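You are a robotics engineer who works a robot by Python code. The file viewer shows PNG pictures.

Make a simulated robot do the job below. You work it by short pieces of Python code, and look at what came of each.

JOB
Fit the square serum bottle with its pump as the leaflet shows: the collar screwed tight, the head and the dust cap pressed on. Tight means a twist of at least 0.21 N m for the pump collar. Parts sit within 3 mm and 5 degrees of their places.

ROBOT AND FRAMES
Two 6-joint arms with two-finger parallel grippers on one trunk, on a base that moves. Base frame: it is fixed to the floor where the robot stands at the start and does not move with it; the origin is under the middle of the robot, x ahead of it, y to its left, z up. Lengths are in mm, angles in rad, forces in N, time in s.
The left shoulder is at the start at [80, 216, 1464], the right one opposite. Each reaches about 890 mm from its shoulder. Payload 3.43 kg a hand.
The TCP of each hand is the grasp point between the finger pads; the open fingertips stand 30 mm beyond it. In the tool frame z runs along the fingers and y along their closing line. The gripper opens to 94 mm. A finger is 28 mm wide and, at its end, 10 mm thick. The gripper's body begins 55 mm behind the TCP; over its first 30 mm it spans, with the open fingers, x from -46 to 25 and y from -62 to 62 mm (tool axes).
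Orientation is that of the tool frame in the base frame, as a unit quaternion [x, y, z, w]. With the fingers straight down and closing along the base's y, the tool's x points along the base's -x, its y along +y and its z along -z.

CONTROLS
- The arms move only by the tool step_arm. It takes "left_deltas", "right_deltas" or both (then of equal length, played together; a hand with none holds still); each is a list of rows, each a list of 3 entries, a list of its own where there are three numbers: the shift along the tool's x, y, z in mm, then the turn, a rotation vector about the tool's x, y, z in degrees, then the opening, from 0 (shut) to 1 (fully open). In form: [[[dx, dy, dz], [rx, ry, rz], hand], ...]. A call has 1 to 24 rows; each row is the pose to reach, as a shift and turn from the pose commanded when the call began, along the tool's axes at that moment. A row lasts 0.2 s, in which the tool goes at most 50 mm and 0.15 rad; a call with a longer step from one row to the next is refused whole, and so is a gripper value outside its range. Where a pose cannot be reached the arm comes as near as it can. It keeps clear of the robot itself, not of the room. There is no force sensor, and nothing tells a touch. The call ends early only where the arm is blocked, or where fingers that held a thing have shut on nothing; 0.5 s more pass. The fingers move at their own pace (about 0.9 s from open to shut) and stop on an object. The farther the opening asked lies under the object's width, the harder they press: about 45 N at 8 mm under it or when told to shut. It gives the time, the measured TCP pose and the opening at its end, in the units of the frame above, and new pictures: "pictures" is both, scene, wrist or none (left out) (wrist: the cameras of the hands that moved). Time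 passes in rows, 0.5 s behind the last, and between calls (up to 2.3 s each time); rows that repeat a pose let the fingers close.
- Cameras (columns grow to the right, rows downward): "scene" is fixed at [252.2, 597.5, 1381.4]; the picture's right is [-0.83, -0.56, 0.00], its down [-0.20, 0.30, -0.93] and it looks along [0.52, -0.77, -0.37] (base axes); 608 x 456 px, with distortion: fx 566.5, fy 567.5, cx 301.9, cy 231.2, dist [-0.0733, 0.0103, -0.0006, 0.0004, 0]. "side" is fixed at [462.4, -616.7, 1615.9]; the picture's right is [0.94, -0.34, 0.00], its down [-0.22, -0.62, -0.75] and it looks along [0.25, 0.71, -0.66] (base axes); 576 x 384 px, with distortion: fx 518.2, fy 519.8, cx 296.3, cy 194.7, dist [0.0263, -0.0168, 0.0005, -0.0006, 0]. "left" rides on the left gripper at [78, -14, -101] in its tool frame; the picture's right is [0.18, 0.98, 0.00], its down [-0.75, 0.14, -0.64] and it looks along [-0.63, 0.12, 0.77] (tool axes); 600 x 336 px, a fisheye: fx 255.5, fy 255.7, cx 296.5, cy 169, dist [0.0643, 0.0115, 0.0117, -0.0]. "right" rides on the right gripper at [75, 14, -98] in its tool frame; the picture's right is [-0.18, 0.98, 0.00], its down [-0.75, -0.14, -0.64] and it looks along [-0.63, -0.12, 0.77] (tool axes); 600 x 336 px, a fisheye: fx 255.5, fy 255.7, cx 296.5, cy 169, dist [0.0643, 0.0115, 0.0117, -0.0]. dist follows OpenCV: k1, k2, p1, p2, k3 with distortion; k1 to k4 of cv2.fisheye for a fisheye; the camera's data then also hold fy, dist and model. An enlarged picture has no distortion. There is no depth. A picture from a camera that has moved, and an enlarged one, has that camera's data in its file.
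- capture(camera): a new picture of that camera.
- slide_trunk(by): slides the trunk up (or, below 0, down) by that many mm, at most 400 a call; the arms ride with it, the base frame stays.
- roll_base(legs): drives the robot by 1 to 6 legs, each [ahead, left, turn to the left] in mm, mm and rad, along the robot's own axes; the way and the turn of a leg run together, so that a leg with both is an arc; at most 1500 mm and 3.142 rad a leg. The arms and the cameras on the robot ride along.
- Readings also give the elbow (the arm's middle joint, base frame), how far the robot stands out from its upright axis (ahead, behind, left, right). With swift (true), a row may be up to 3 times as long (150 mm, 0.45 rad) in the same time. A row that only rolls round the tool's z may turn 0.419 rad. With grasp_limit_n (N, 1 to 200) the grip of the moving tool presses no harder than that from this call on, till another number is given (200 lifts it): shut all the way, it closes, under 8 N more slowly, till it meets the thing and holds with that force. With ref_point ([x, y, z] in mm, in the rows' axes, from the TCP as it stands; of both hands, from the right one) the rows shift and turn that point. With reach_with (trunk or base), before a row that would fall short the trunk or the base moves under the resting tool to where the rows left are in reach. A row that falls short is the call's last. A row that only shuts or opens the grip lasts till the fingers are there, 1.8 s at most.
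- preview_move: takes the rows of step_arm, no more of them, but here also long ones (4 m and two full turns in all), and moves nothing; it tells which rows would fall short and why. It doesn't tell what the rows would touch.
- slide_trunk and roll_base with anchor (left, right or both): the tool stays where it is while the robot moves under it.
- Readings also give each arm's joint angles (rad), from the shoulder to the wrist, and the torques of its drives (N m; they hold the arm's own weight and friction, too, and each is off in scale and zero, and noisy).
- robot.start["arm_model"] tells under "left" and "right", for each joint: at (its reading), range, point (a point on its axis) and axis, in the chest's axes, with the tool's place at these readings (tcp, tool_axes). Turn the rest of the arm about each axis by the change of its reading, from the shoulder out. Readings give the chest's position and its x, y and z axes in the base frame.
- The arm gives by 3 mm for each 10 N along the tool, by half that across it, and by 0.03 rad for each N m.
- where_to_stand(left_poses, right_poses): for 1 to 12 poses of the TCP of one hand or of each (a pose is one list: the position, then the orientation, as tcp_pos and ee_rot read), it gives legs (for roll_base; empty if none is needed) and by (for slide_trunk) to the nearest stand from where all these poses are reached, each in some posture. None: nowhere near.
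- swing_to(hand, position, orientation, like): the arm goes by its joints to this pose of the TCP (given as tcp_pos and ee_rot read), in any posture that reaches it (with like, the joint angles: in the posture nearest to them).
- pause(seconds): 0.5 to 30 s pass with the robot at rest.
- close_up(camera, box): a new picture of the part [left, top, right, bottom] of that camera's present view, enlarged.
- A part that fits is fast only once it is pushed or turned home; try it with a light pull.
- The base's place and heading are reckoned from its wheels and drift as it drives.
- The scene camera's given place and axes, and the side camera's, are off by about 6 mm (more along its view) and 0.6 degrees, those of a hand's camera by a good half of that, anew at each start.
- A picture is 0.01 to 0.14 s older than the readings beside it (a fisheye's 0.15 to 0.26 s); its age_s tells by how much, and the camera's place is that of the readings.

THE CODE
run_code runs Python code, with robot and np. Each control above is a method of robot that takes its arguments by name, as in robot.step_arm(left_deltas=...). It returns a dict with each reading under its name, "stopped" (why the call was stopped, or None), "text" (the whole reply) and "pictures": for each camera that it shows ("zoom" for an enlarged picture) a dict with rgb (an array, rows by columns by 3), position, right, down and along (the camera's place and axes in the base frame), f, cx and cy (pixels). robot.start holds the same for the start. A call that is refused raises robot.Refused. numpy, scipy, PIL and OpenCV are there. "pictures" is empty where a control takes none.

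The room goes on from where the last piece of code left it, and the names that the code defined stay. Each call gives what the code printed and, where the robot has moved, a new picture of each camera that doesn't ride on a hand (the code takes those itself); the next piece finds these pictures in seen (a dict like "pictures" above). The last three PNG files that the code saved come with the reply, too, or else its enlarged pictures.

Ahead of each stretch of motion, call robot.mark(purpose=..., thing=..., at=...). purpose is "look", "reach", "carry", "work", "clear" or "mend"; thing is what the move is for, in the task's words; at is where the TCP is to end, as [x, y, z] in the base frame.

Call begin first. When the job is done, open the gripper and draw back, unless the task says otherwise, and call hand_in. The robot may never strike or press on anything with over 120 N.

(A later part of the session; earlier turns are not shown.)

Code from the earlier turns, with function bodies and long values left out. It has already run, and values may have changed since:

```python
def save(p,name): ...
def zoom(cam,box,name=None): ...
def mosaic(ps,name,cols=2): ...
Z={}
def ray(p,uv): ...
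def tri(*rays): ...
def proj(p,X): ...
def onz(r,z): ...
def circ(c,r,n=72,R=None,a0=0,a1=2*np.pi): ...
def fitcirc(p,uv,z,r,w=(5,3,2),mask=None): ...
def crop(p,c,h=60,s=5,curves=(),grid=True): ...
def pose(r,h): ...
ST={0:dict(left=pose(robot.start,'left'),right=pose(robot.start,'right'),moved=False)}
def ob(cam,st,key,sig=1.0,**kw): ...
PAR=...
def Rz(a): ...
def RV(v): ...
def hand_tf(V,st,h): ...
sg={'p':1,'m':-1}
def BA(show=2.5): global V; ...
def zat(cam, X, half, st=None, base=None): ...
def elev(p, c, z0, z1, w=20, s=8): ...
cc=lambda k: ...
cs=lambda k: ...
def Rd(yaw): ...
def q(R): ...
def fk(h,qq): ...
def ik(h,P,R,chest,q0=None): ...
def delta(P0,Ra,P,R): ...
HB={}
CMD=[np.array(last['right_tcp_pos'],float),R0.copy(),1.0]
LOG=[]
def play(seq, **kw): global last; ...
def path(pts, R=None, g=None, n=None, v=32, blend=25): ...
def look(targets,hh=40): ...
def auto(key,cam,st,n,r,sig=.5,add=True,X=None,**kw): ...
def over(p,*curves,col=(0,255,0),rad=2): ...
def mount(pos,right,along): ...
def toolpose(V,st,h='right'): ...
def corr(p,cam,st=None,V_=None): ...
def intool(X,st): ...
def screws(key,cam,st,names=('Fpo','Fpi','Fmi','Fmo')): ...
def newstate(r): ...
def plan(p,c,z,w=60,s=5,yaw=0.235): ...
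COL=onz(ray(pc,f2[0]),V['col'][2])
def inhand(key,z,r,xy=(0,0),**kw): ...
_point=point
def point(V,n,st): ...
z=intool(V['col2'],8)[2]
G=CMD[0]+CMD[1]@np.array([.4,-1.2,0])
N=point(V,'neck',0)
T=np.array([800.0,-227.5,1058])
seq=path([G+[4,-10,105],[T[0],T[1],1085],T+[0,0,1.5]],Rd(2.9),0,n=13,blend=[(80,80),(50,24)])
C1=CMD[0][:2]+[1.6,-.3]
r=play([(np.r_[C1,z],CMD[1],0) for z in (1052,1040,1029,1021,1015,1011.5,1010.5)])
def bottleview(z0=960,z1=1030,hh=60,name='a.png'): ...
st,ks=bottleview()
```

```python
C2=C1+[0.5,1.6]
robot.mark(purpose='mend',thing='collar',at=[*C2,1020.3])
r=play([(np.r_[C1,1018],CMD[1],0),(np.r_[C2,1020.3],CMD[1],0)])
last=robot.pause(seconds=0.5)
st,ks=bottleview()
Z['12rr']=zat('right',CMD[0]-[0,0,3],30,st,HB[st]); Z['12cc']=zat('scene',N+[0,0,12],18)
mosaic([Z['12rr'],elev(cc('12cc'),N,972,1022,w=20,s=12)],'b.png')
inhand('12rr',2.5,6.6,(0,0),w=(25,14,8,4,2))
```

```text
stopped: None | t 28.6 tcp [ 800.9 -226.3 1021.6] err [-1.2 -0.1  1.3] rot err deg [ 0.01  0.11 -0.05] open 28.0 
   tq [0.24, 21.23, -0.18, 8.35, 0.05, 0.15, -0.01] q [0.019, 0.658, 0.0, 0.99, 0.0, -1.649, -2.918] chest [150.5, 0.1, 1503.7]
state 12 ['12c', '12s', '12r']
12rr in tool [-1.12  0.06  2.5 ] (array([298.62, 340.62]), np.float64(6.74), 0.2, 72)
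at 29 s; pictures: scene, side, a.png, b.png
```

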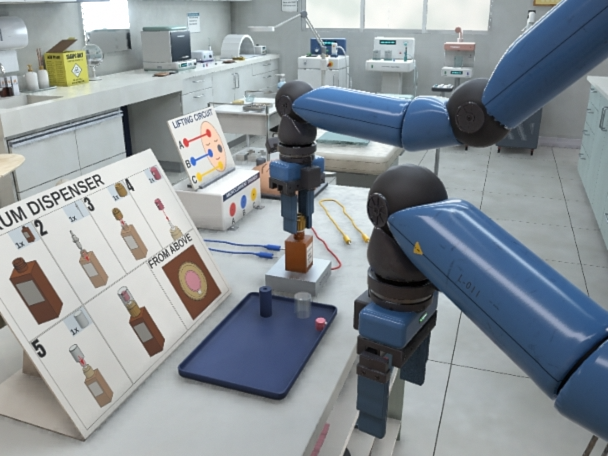

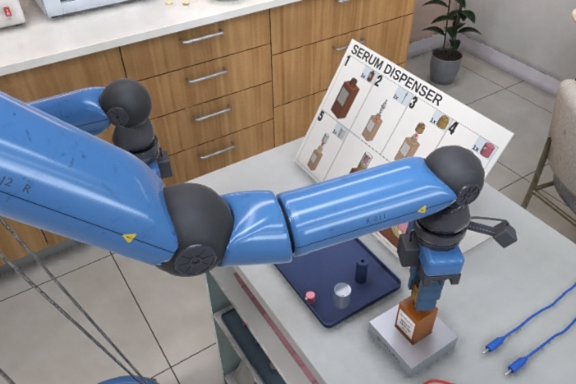

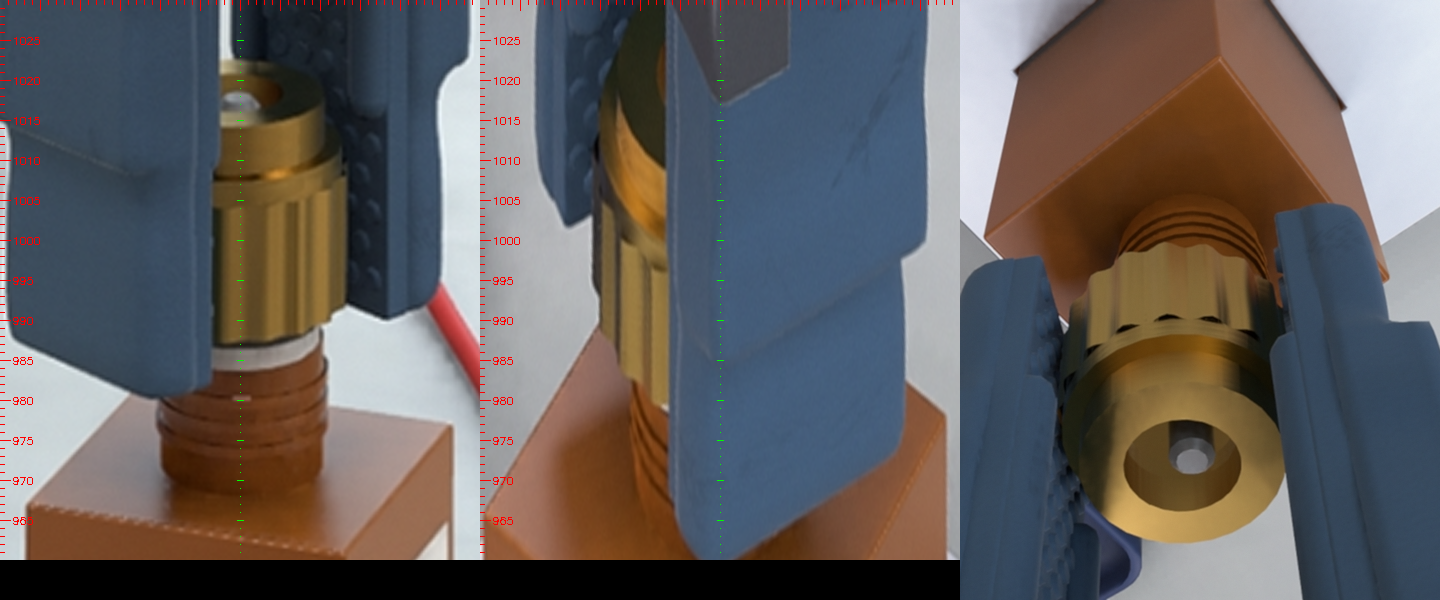

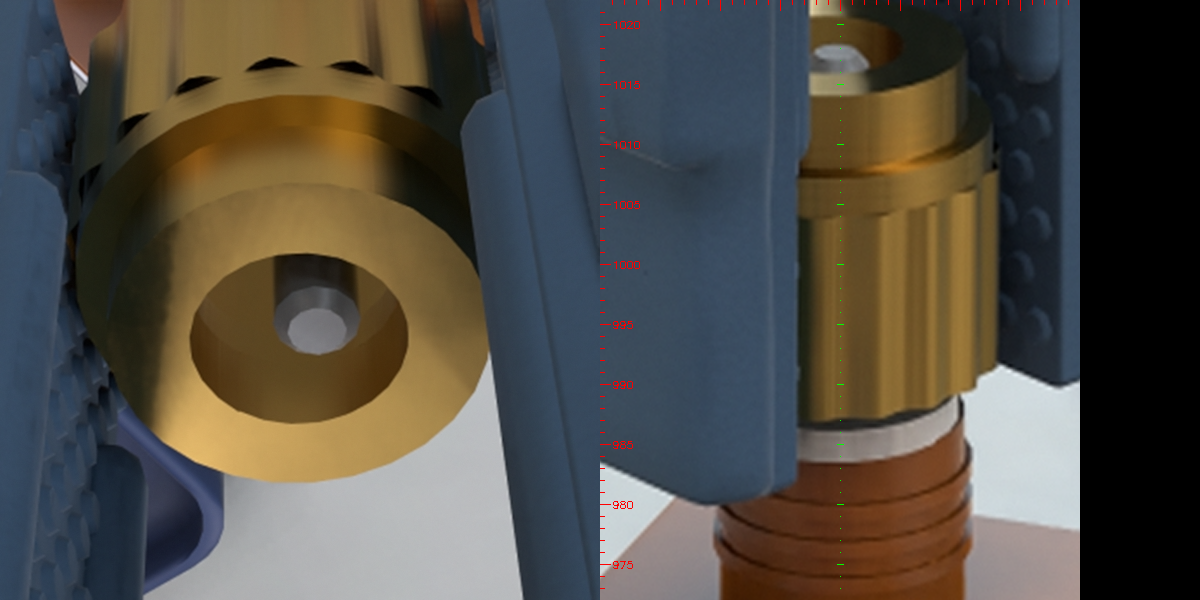

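```python
for c,R,r in LOG: print(r['t'],r['robot x, y, heading'],r['chest position'],r['left_tcp_pos'],np.array(r['right_tcp_pos'])-c)
print(last['t'],last['robot x, y, heading'],last['chest position'],last['right_tcp_pos'])
C3=C2+[-.5,-1.1]
robot.mark(purpose='carry',thing='collar',at=[*C3,1015.5])
r=play([(np.r_[C3,z],CMD[1],0) for z in (1019,1017,1015.5)])
st,ks=bottleview()
def close2(st,zt=2.5,name='b.png',z0=972):
    Z[f'{st}rr']=zat('right',ST[st]['right'][0]-[0,0,zt],30,st,HB[st]); Z[f'{st}cc']=zat('scene',N+[0,0,z0-962],18)
    mosaic([Z[f'{st}rr'],elev(cc(f'{st}cc'),N,z0,z0+50,w=20,s=12)],name)
close2(st)
```

```text
7.1 [151.8, -0.6, -0.002] [152.6, -0.4, 1503.4] [449.9, 114.8, 1001.4] [0.5 0.7 0.1]
9.5 [151.8, -0.6, -0.002] [152.6, -0.4, 1503.4] [449.9, 114.7, 1001.4] [0.2 0.  1.5]
11.9 [151.8, -0.6, -0.002] [152.8, -0.6, 1503.4] [450.1, 114.6, 1001.3] [ 0.47 -0.99  1.3 ]
14.2 [151.8, -0.6, -0.002] [152.5, -0.3, 1503.5] [449.9, 114.8, 1001.4] [ 0.27 -0.59  1.5 ]
15.2 [151.8, -0.6, -0.002] [152.6, -0.4, 1503.4] [450.0, 114.7, 1001.4] [ 0.27  0.31 -0.1 ]
19.2 [151.9, -0.6, -0.002] [152.9, -0.3, 1503.4] [450.2, 114.8, 1001.4] [-0.79 -0.04  0.2 ]
20.7 [151.8, -0.6, -0.002] [152.5, -0.2, 1503.4] [449.9, 114.9, 1001.4] [-1.57 -0.03  0.3 ]
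22.6 [151.8, -0.6, -0.002] [152.6, -0.3, 1503.4] [450.0, 114.8, 1001.4] [ 0.07  0.78 -0.2 ]
25.8 [151.8, -0.6, -0.002] [152.4, -0.2, 1503.4] [449.8, 114.9, 1001.4] [-0.1 -0.5  0. ]
27.7 [151.9, -0.7, -0.002] [150.6, 1.3, 1503.5] [447.2, 114.9, 999.5] [ 0.2 -1.   8.1]
28.6 [151.8, -0.6, -0.002] [150.5, 0.1, 1503.7] [448.7, 114.4, 1000.7] [-1.2 -0.1  1.3]
29.1 [151.8, -0.6, -0.002] [153.8, 0.5, 1502.9] [801.9, -225.4, 1021.3]
stopped: None | t 29.9 tcp [ 801.  -226.3 1015.1] err [-0.6  1.  -0.4] rot err deg [ 0.01  0.11 -0.05] open 28.0 
   tq [0.17, 20.56, -0.24, 8.6, 0.09, 0.18, -0.01] q [0.019, 0.658, 0.0, 0.97, 0.0, -1.632, -2.918] chest [152.2, 0.5, 1502.7]
state 13 ['13c', '13s', '13r']
at 30 s; pictures: scene, side, a.png, b.png
```

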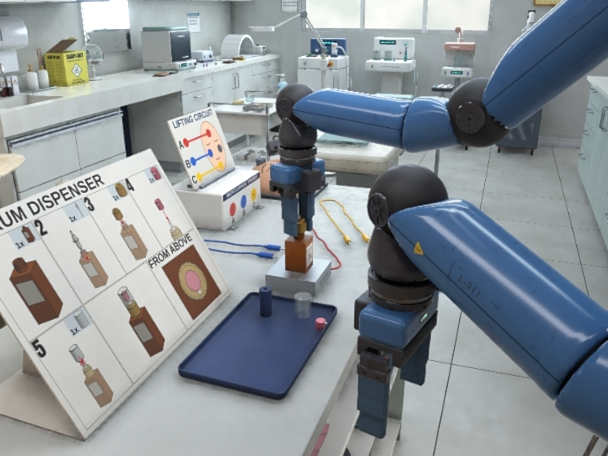

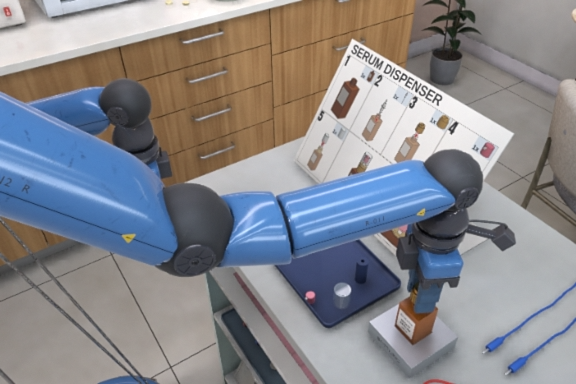

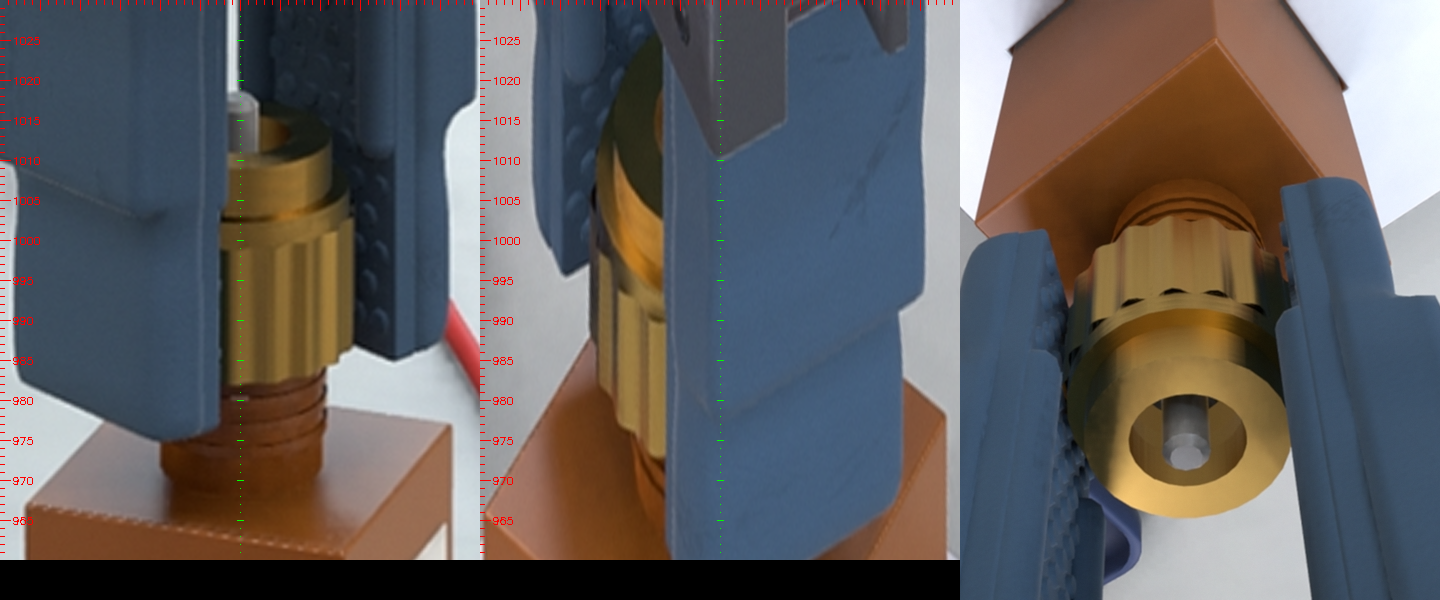

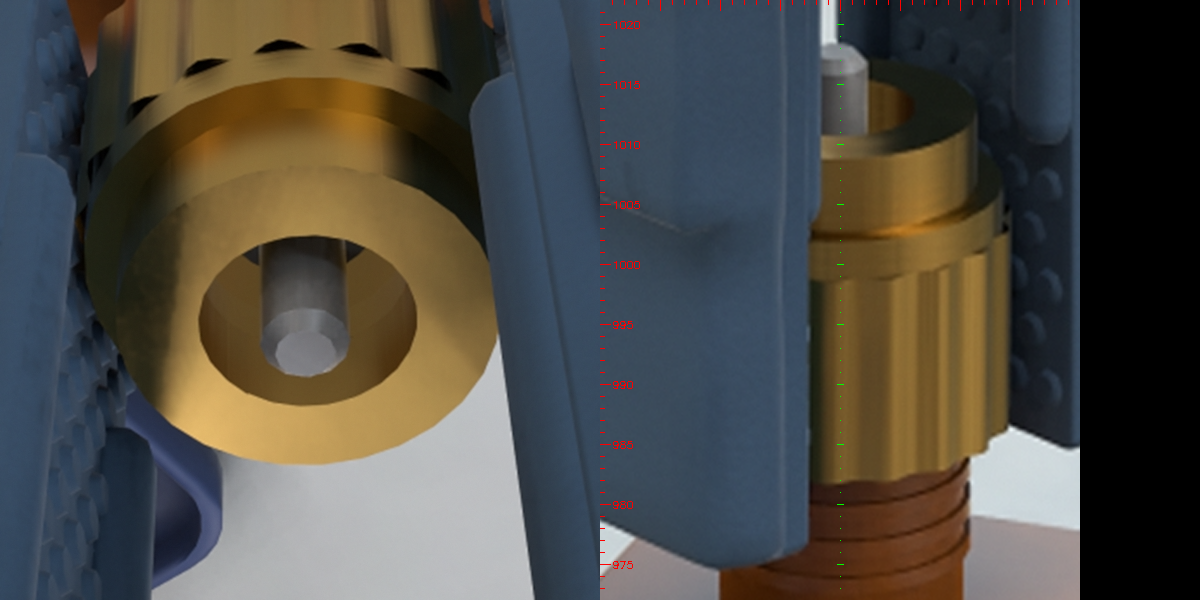

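```python
C4=C3+[.2,-.6]
robot.mark(purpose='carry',thing='collar',at=[*C4,1005])
r=play([(np.r_[C4,z],CMD[1],0) for z in (1013.5,1011,1008.5,1006.5,1005)])
st,ks=bottleview(); close2(st)
```

```text
stopped: None | t 31.1 tcp [ 801.8 -226.2 1014.9] err [-0.   1.7  9.9] rot err deg [-0.37 -0.19 -0.05] open 28.1 
   tq [1.56, 12.52, -0.11, 3.6, 0.04, 0.47, -0.06] q [0.021, 0.665, 0.0, 0.949, -0.003, -1.613, -2.92] chest [149.8, 1.4, 1504.3]
state 14 ['14c', '14s', '14r']
at 31 s; pictures: scene, side, a.png, b.png
```

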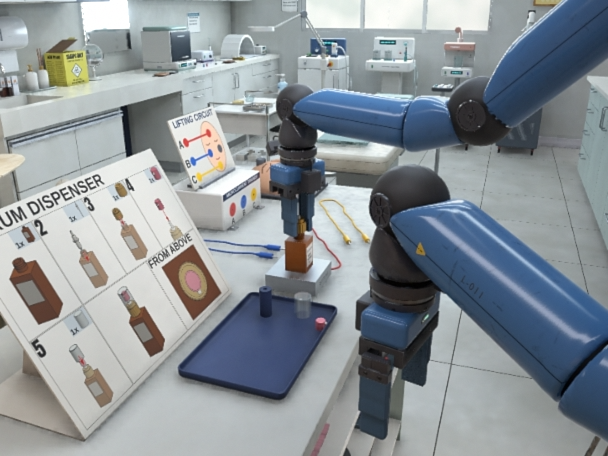

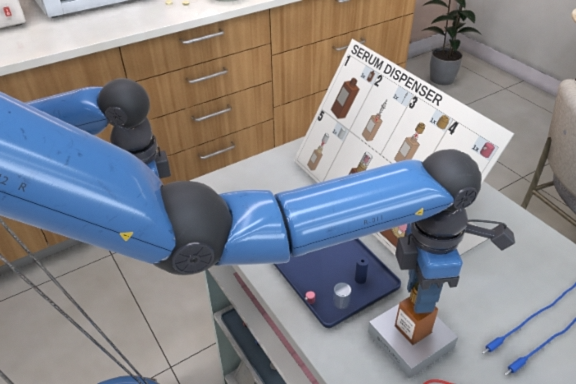

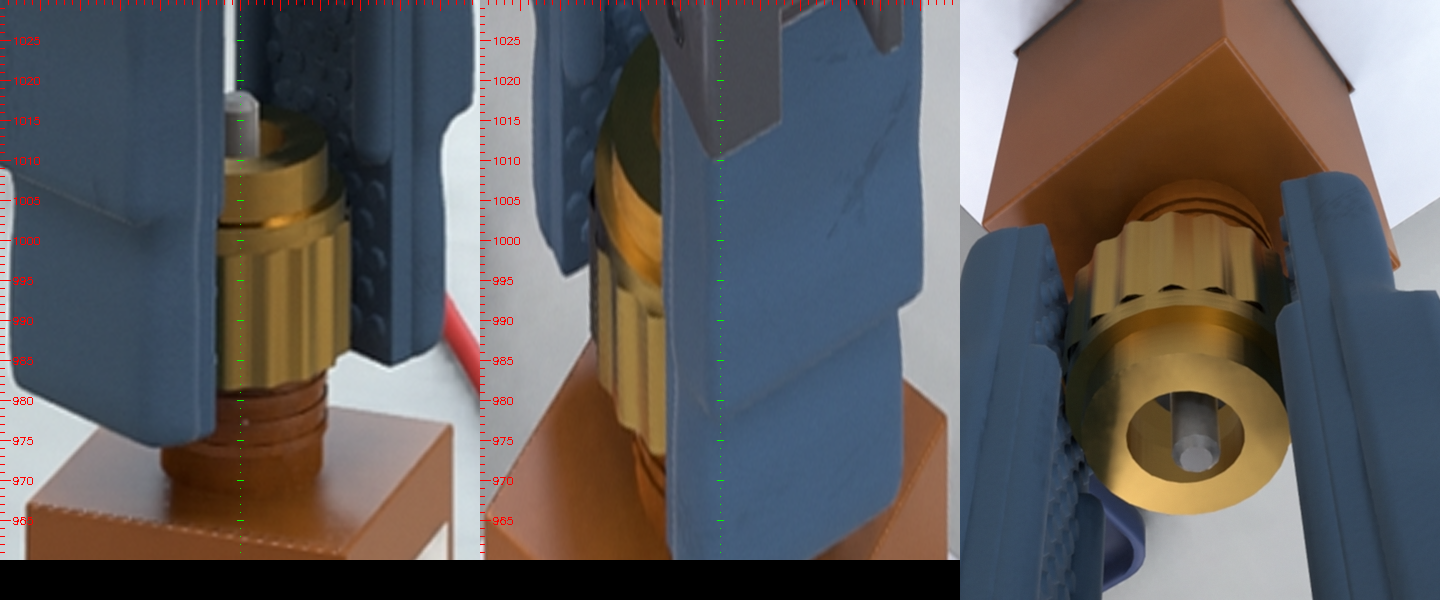

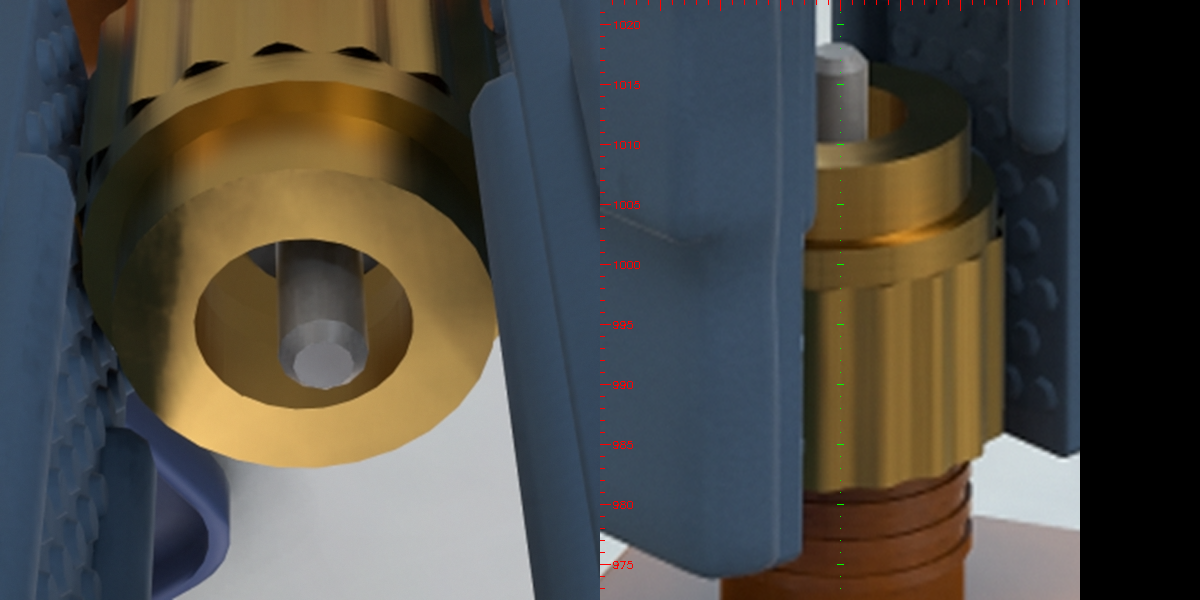

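```python
robot.mark(purpose='mend',thing='collar',at=[*C4,1015.5])
r=play([(np.r_[C4,z],CMD[1],0) for z in (1006.5,1009,1011.5,1013.5,1015,1015.5)])
last=robot.pause(seconds=1.0); print(last['right_tcp_pos'],last['chest position'],last['right_joint torques'])
st,ks=bottleview(); close2(st)
def stemrel(st,zc,dz,uv):
    # stem top against the collar's hole, in base axes
    pc=corr(Z[f'{st}rr'],'right','tool'); c=inhand(f'{st}rr',zc,6.6,(-1.1,0),w=(8,4,2)); s=onz(ray(pc,uv),zc-dz); print('stem-hole tool',s-c,'base',ST[st]['right'][1]@(s-c))
```

```text
stopped: None | t 32.4 tcp [ 802.6 -227.6 1015.2] err [ 0.8  0.3 -0.3] rot err deg [ 0.01  0.11 -0.05] open 28.0 
   tq [1.13, 20.81, -0.3, 8.52, 0.07, 0.29, -0.08] q [0.021, 0.663, 0.0, 0.958, 0.0, -1.625, -2.92] chest [152.3, -0.2, 1503.7]
[803.1, -228.7, 1017.3] [152.5, -0.3, 1503.7] [0.64, 20.62, -0.18, 8.35, 0.1, 0.05, -0.02]
state 15 ['15c', '15s', '15r']
at 33 s; pictures: scene, side, a.png, b.png
```

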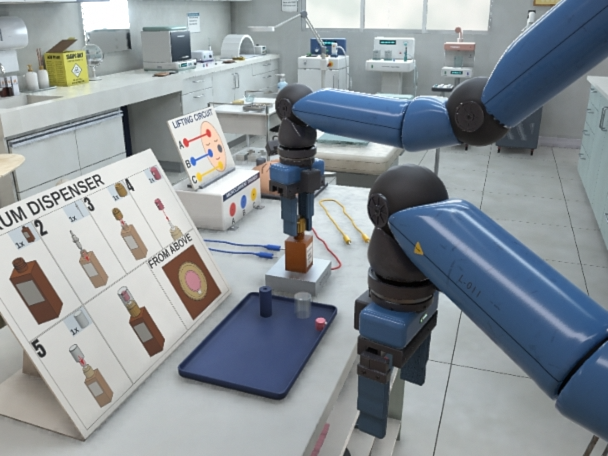

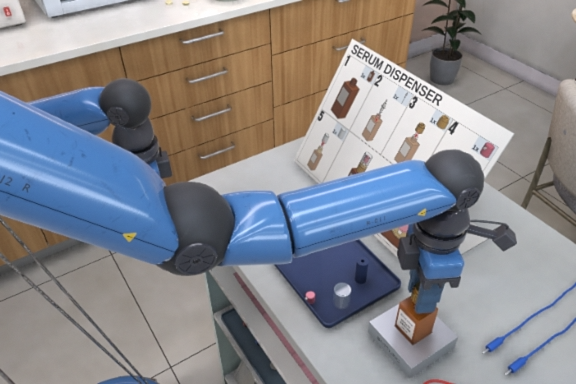

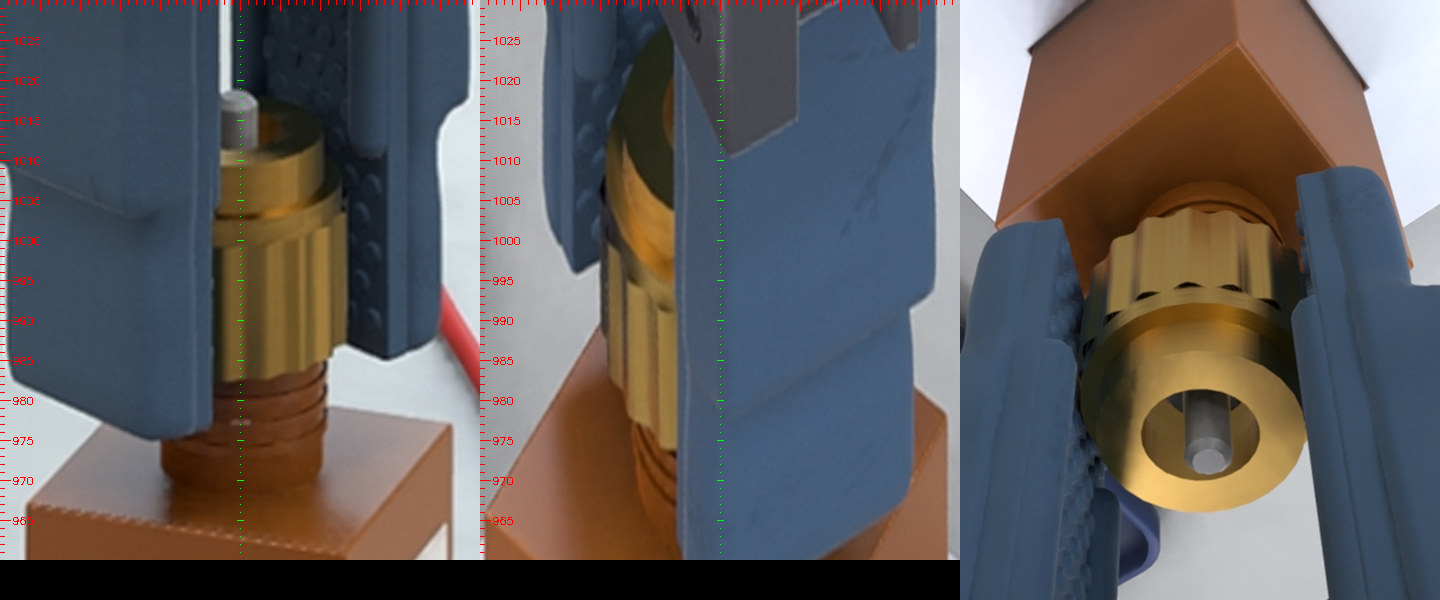

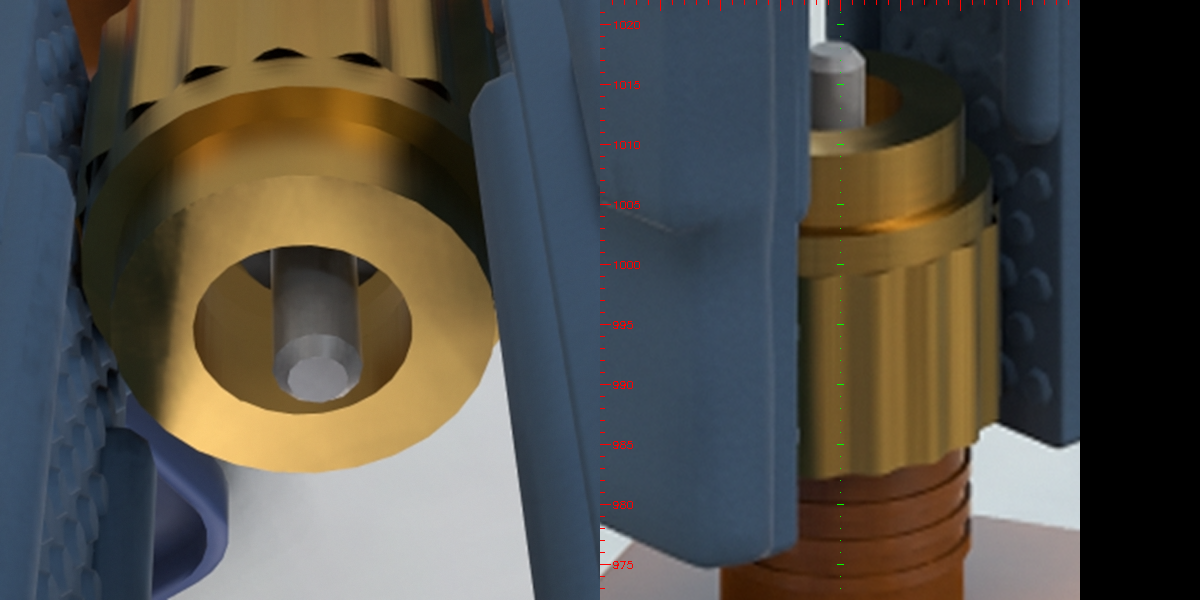

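```python
stemrel(15,2.3,3.7,(318,378))
C5=C4+[-1.15,-.6]
robot.mark(purpose='mend',thing='collar',at=[*C5,1015.2])
r=play([(np.r_[C5,1015.2],CMD[1],0)])
last=robot.pause(seconds=0.5); print(last['right_tcp_pos'],last['chest position'],last['right_joint torques'])
st,ks=bottleview(); close2(st)
```

```text
15rr in tool [-1.6  -0.36  2.3 ] (array([302.26, 331.98]), np.float64(6.75), 0.35, 72)
stem-hole tool [-0.76  0.77 -3.7 ] base [-0.92 -0.56  3.7 ]
stopped: None | t 33.9 tcp [ 803.4 -228.  1015.1] err [ 2.75  0.5  -0.1 ] rot err deg [ 0.    0.   -0.05] open 28.0 
   tq [1.01, 20.23, -0.12, 8.87, 0.1, 0.06, -0.05] q [0.023, 0.661, 0.0, 0.962, 0.0, -1.625, -2.92] chest [152.5, -0.2, 1503.7]
[803.3, -228.1, 1014.8] [152.6, -0.2, 1503.7] [0.6, 20.73, -0.35, 8.64, 0.09, 0.09, -0.04]
state 16 ['16c', '16s', '16r']
at 34 s; pictures: scene, side, a.png, b.png
```

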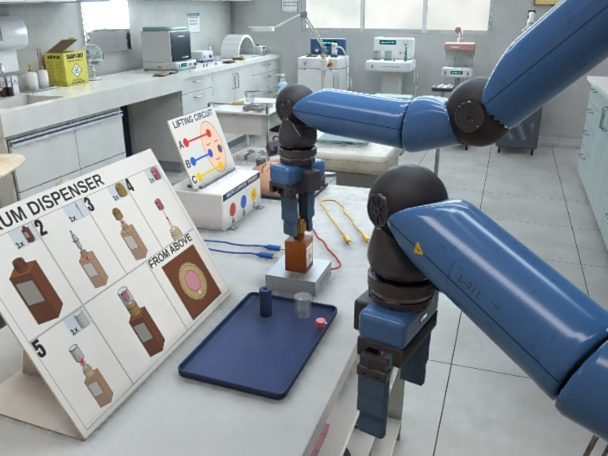

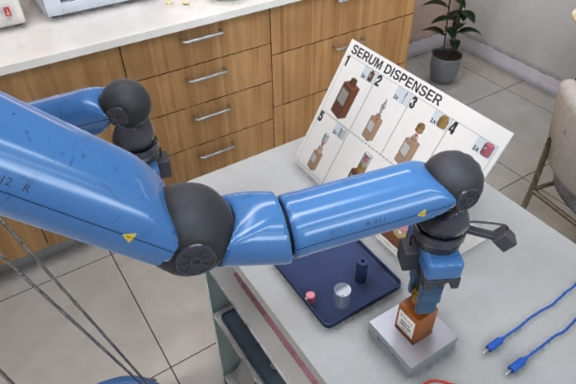

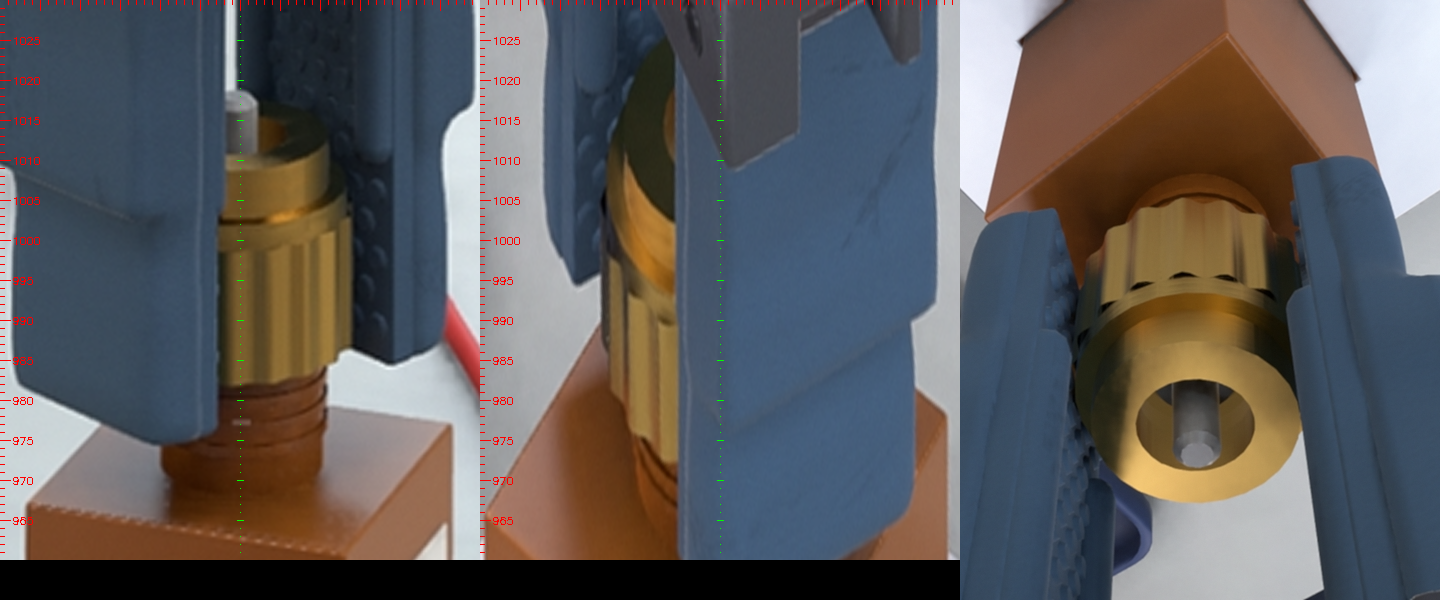

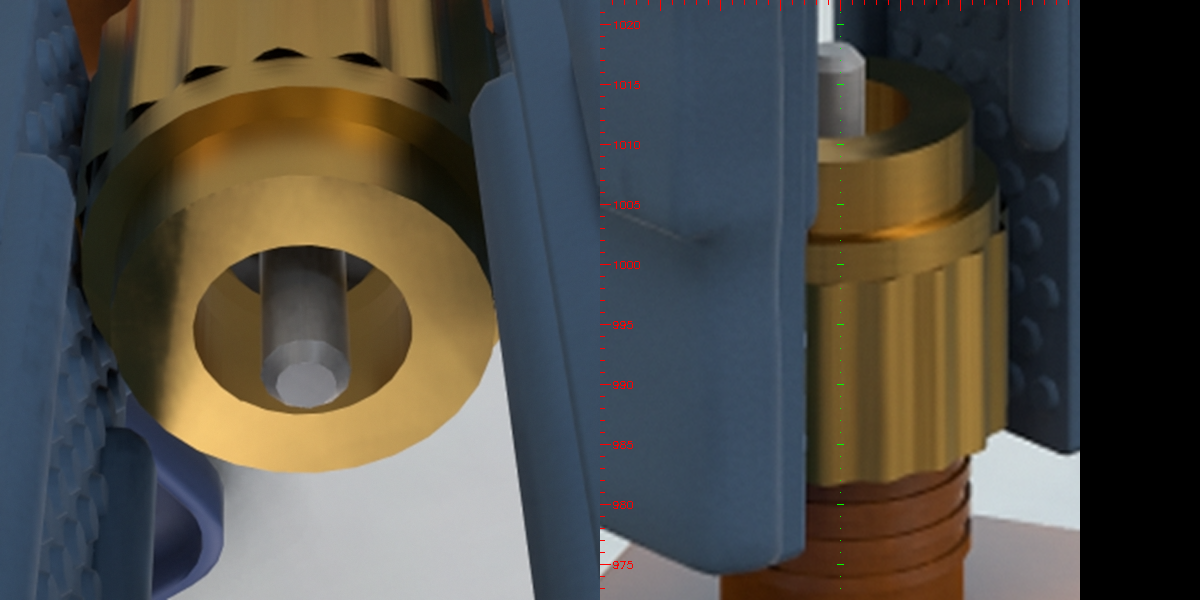

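```python
C6=C5+[-.9,-.15]
robot.mark(purpose='carry',thing='collar',at=[*C6,1010.5])
r=play([(np.r_[C6,z],CMD[1],0) for z in (1015,1014,1012.5,1010.5)])
st,ks=bottleview(); close2(st)
```

```text
stopped: None | t 35.4 tcp [ 801.4 -229.  1015.4] err [ 1.65 -0.35  4.9 ] rot err deg [-0.14 -0.21 -0.05] open 28.0 
   tq [-0.63, 17.09, -0.18, 6.22, 0.34, 0.15, 0.02] q [0.023, 0.653, 0.0, 0.976, 0.0, -1.627, -2.92] chest [152.4, 0.6, 1503.8]
state 17 ['17c', '17s', '17r']
at 35 s; pictures: scene, side, a.png, b.png
```

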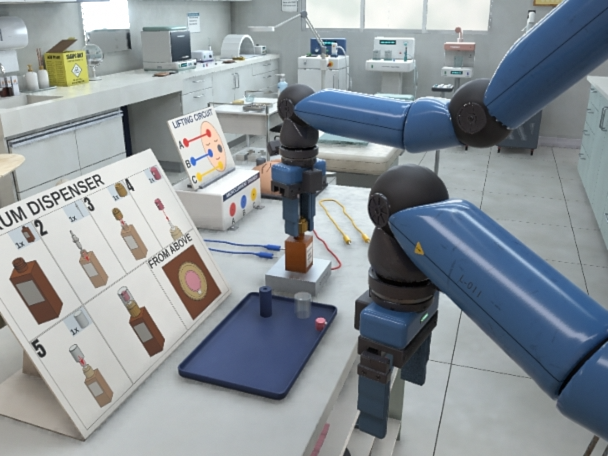

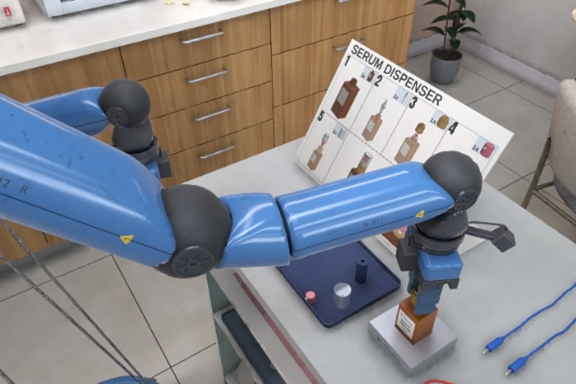

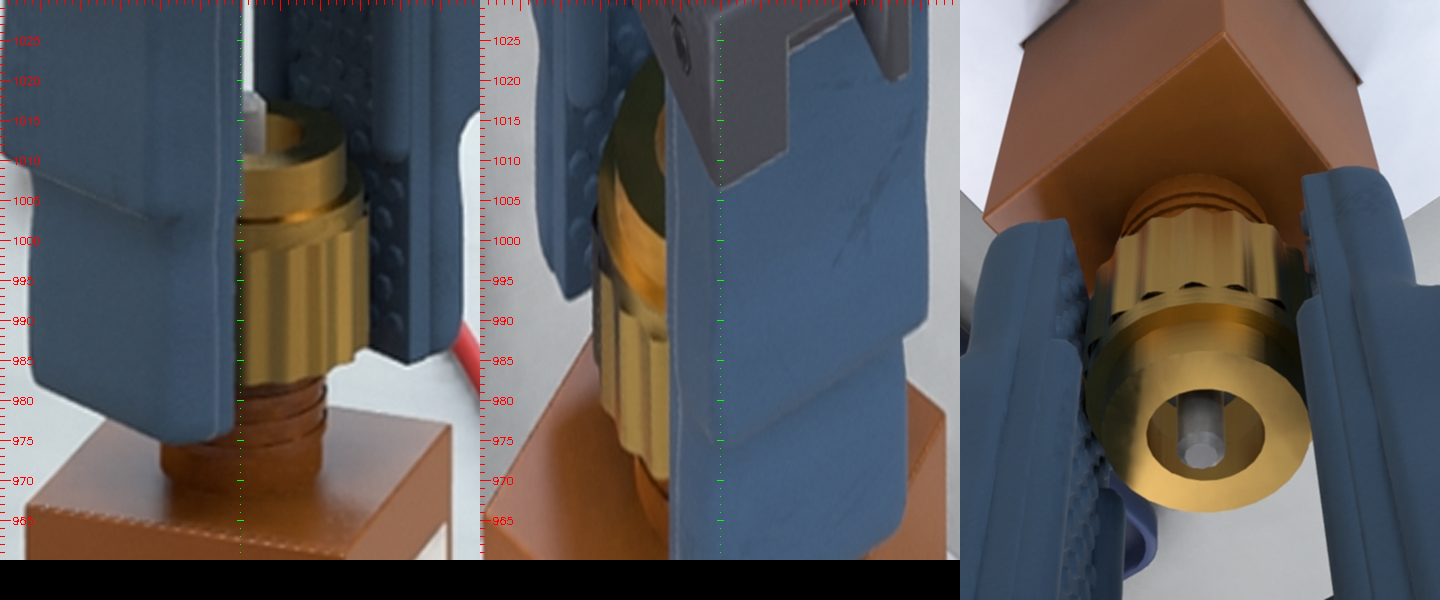

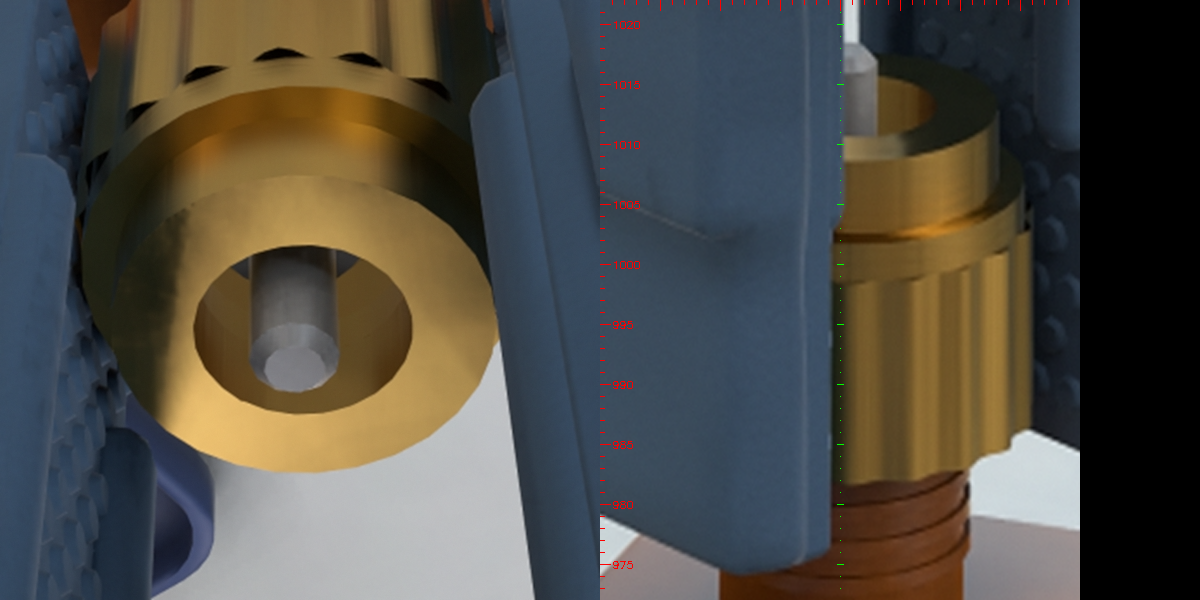

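```python
C7=C6+[2.4,.55]
robot.mark(purpose='mend',thing='collar',at=[*C7,1012.5])
seq=[(np.r_[C6+(C7-C6)*u,z],CMD[1],0) for u,z in [(.1,1012.2),(.25,1013),(.4,1013),(.55,1013),(.7,1013),(.85,1012.8),(1,1012.5)]]
r=play(seq)
st,ks=bottleview(); close2(st)
```

```text
stopped: None | t 37.0 tcp [ 803.6 -227.9 1011.8] err [ 1.45  0.2  -0.7 ] rot err deg [ 0.01  0.11 -0.05] open 28.0 
   tq [0.55, 21.27, -0.18, 8.62, 0.1, 0.19, 0.0] q [0.023, 0.661, 0.0, 0.956, 0.0, -1.62, -2.92] chest [153.2, 0.9, 1502.6]
state 18 ['18c', '18s', '18r']
at 37 s; pictures: scene, side, a.png, b.png
```

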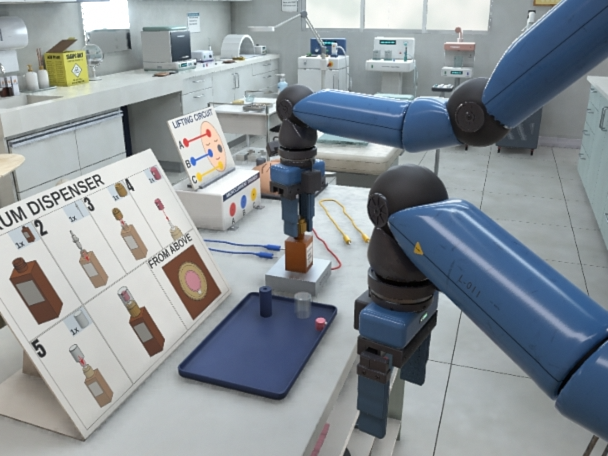

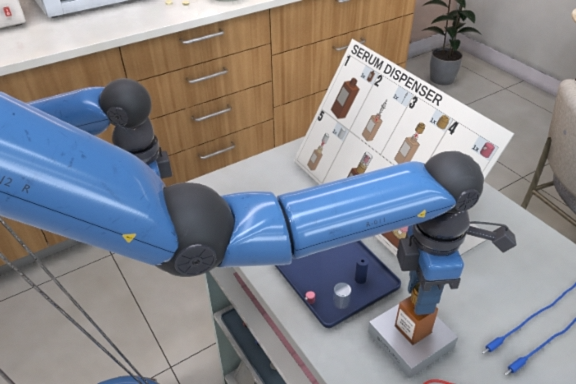

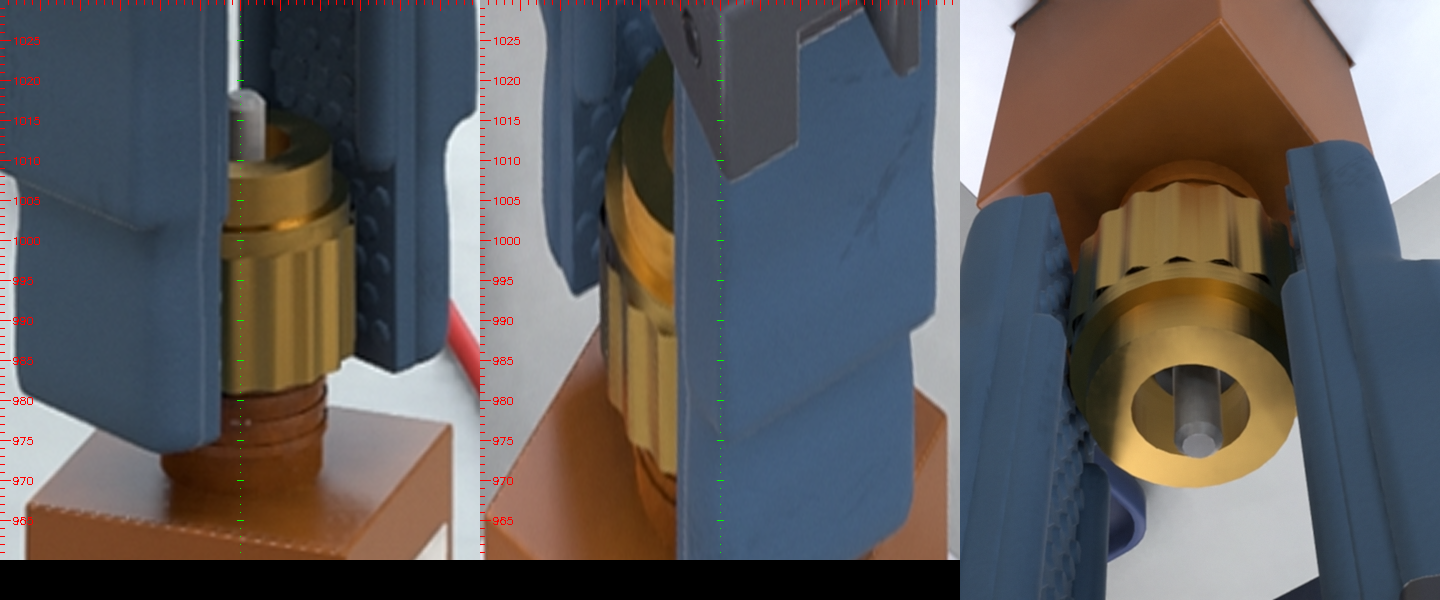

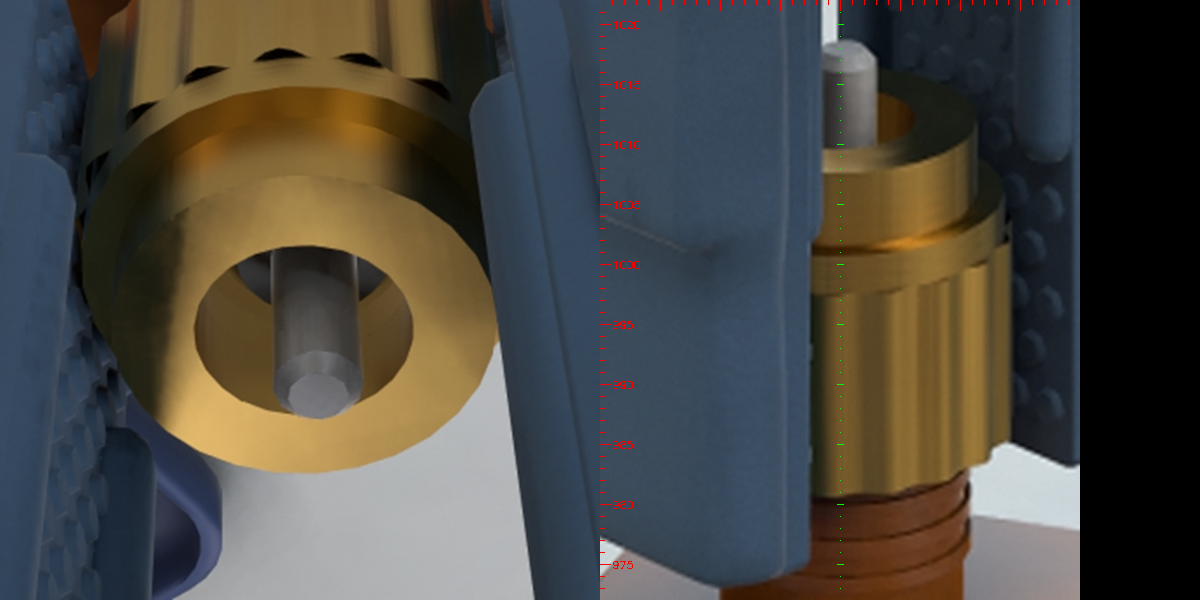

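```python
C8=C7+[-.4,-.1]
robot.mark(purpose='carry',thing='collar',at=[*C8,1005])
r=play([(np.r_[C7+(C8-C7)*u,z],CMD[1],0) for u,z in [(0,1011.3),(0,1009.7),(.5,1008),(1,1006.3),(1,1005)]])
st,ks=bottleview(); close2(st)
```

```text
stopped: None | t 38.2 tcp [ 802.4 -227.1 1008.6] err [0.65 1.1  3.6 ] rot err deg [ 0.14  0.21 -0.05] open 28.0 
   tq [0.49, 17.66, -0.32, 6.77, 0.25, 0.22, -0.08] q [0.023, 0.665, 0.0, 0.934, 0.002, -1.602, -2.922] chest [151.2, -0.5, 1503.8]
state 19 ['19c', '19s', '19r']
at 38 s; pictures: scene, side, a.png, b.png
```

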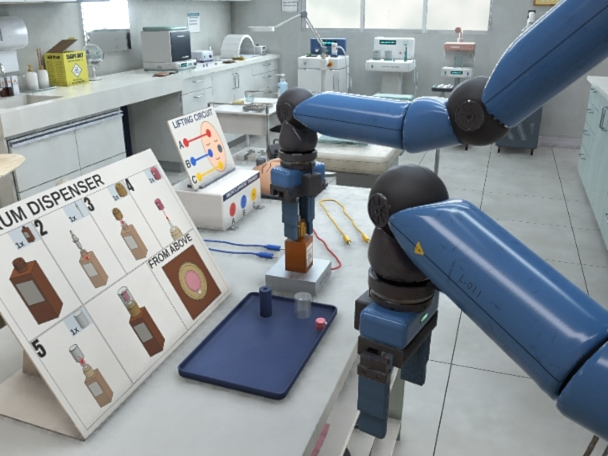

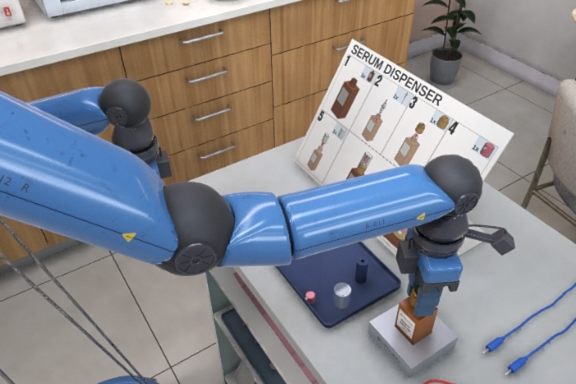

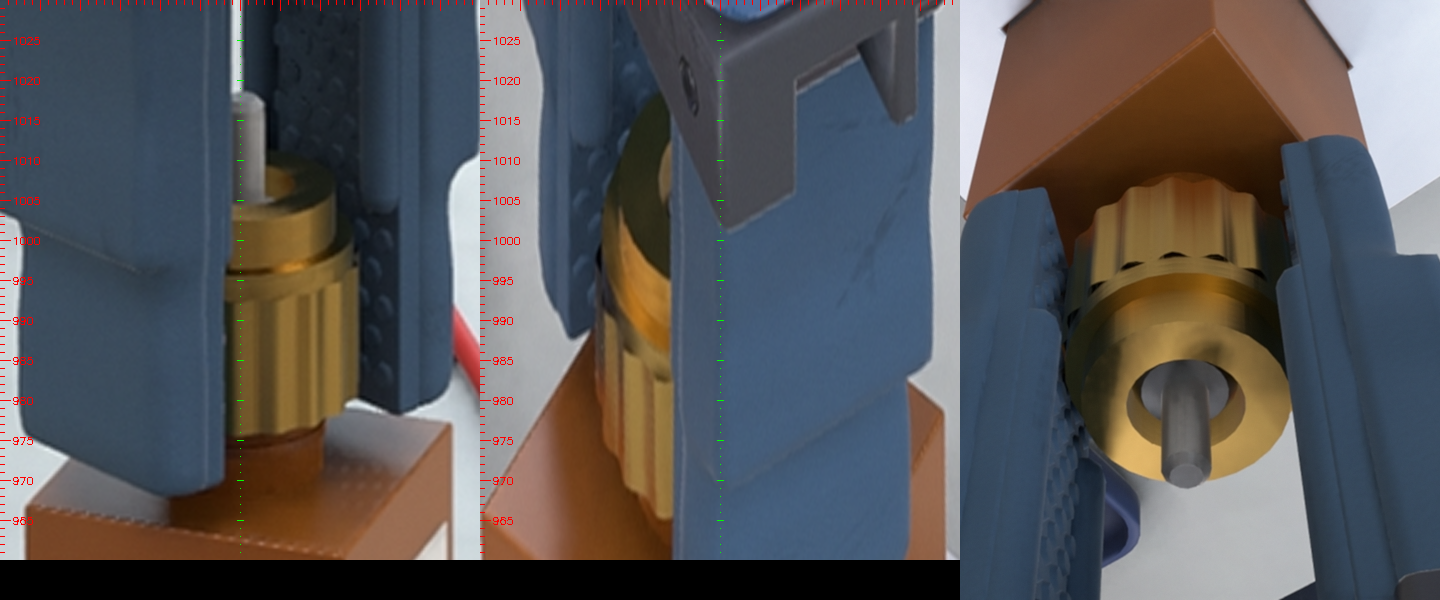

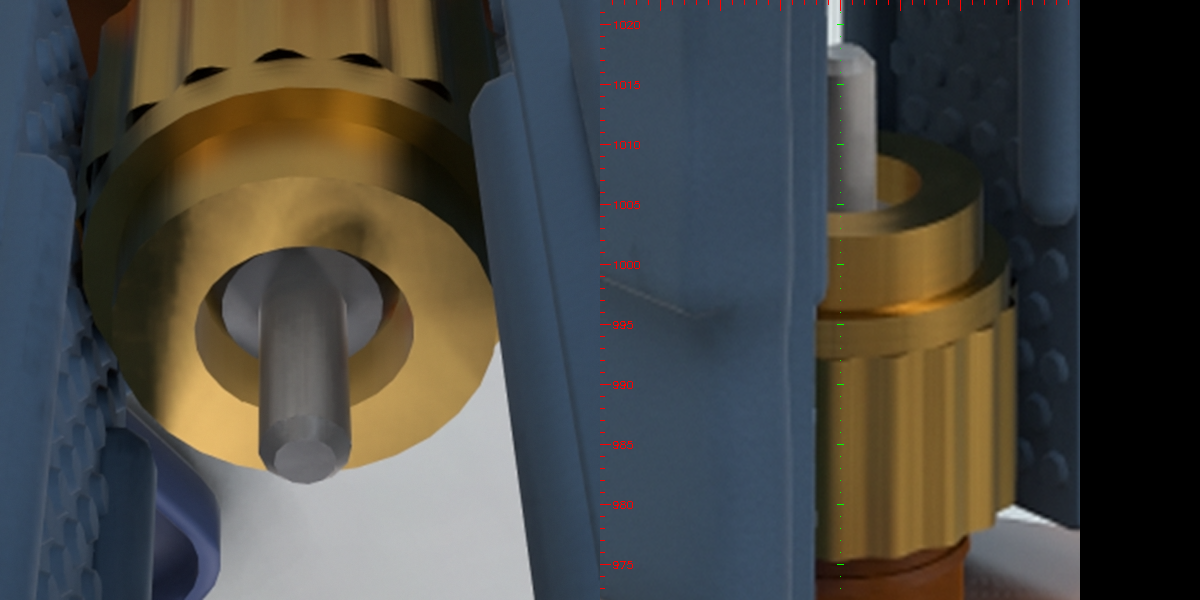

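```python
def yaw_of(R): return float(np.arctan2(-R[1,0],-R[0,0]))
def screw(dyaw,dz,e,Cc,step=.3,g=0,**kw):
    n=int(np.ceil(abs(dyaw)/step)); z0=CMD[0][2]; Ra=CMD[1]; c0=(CMD[0]+Ra@e)[:2]; seq=[]
    for k in range(1,n+1):
        u=k/n; R=Rz(dyaw*u)@Ra; seq.append((np.r_[c0+(np.array(Cc)-c0)*min(1,2*u),z0+dz*u]-R@e,R,g))
    return play(seq,**kw)
E=np.array([-1.8,-.1,0]); Cc=[800.1,-227.8]
robot.mark(purpose='work',thing='collar',at=[798.3,-227.8,1004])
try:
    r=screw(-2.9,-1.2,E,Cc)
    st,ks=bottleview(); close2(st)
except robot.Refused as ex: print(ex)
```

```text
stopped: None | t 40.6 tcp [ 800.8 -228.4 1006.9] err [ 2.5 -0.7  3.1] rot err deg [-0.34 -0.34  0.11] open 28.0 
   tq [0.49, 14.67, -0.1, 5.92, 0.26, -0.97, 0.02] q [0.021, 0.644, 0.0, 0.969, -0.005, -1.606, -0.021] chest [151.6, -0.2, 1503.3]
state 20 ['20c', '20s', '20r']
at 41 s; pictures: scene, side, a.png, b.png
```

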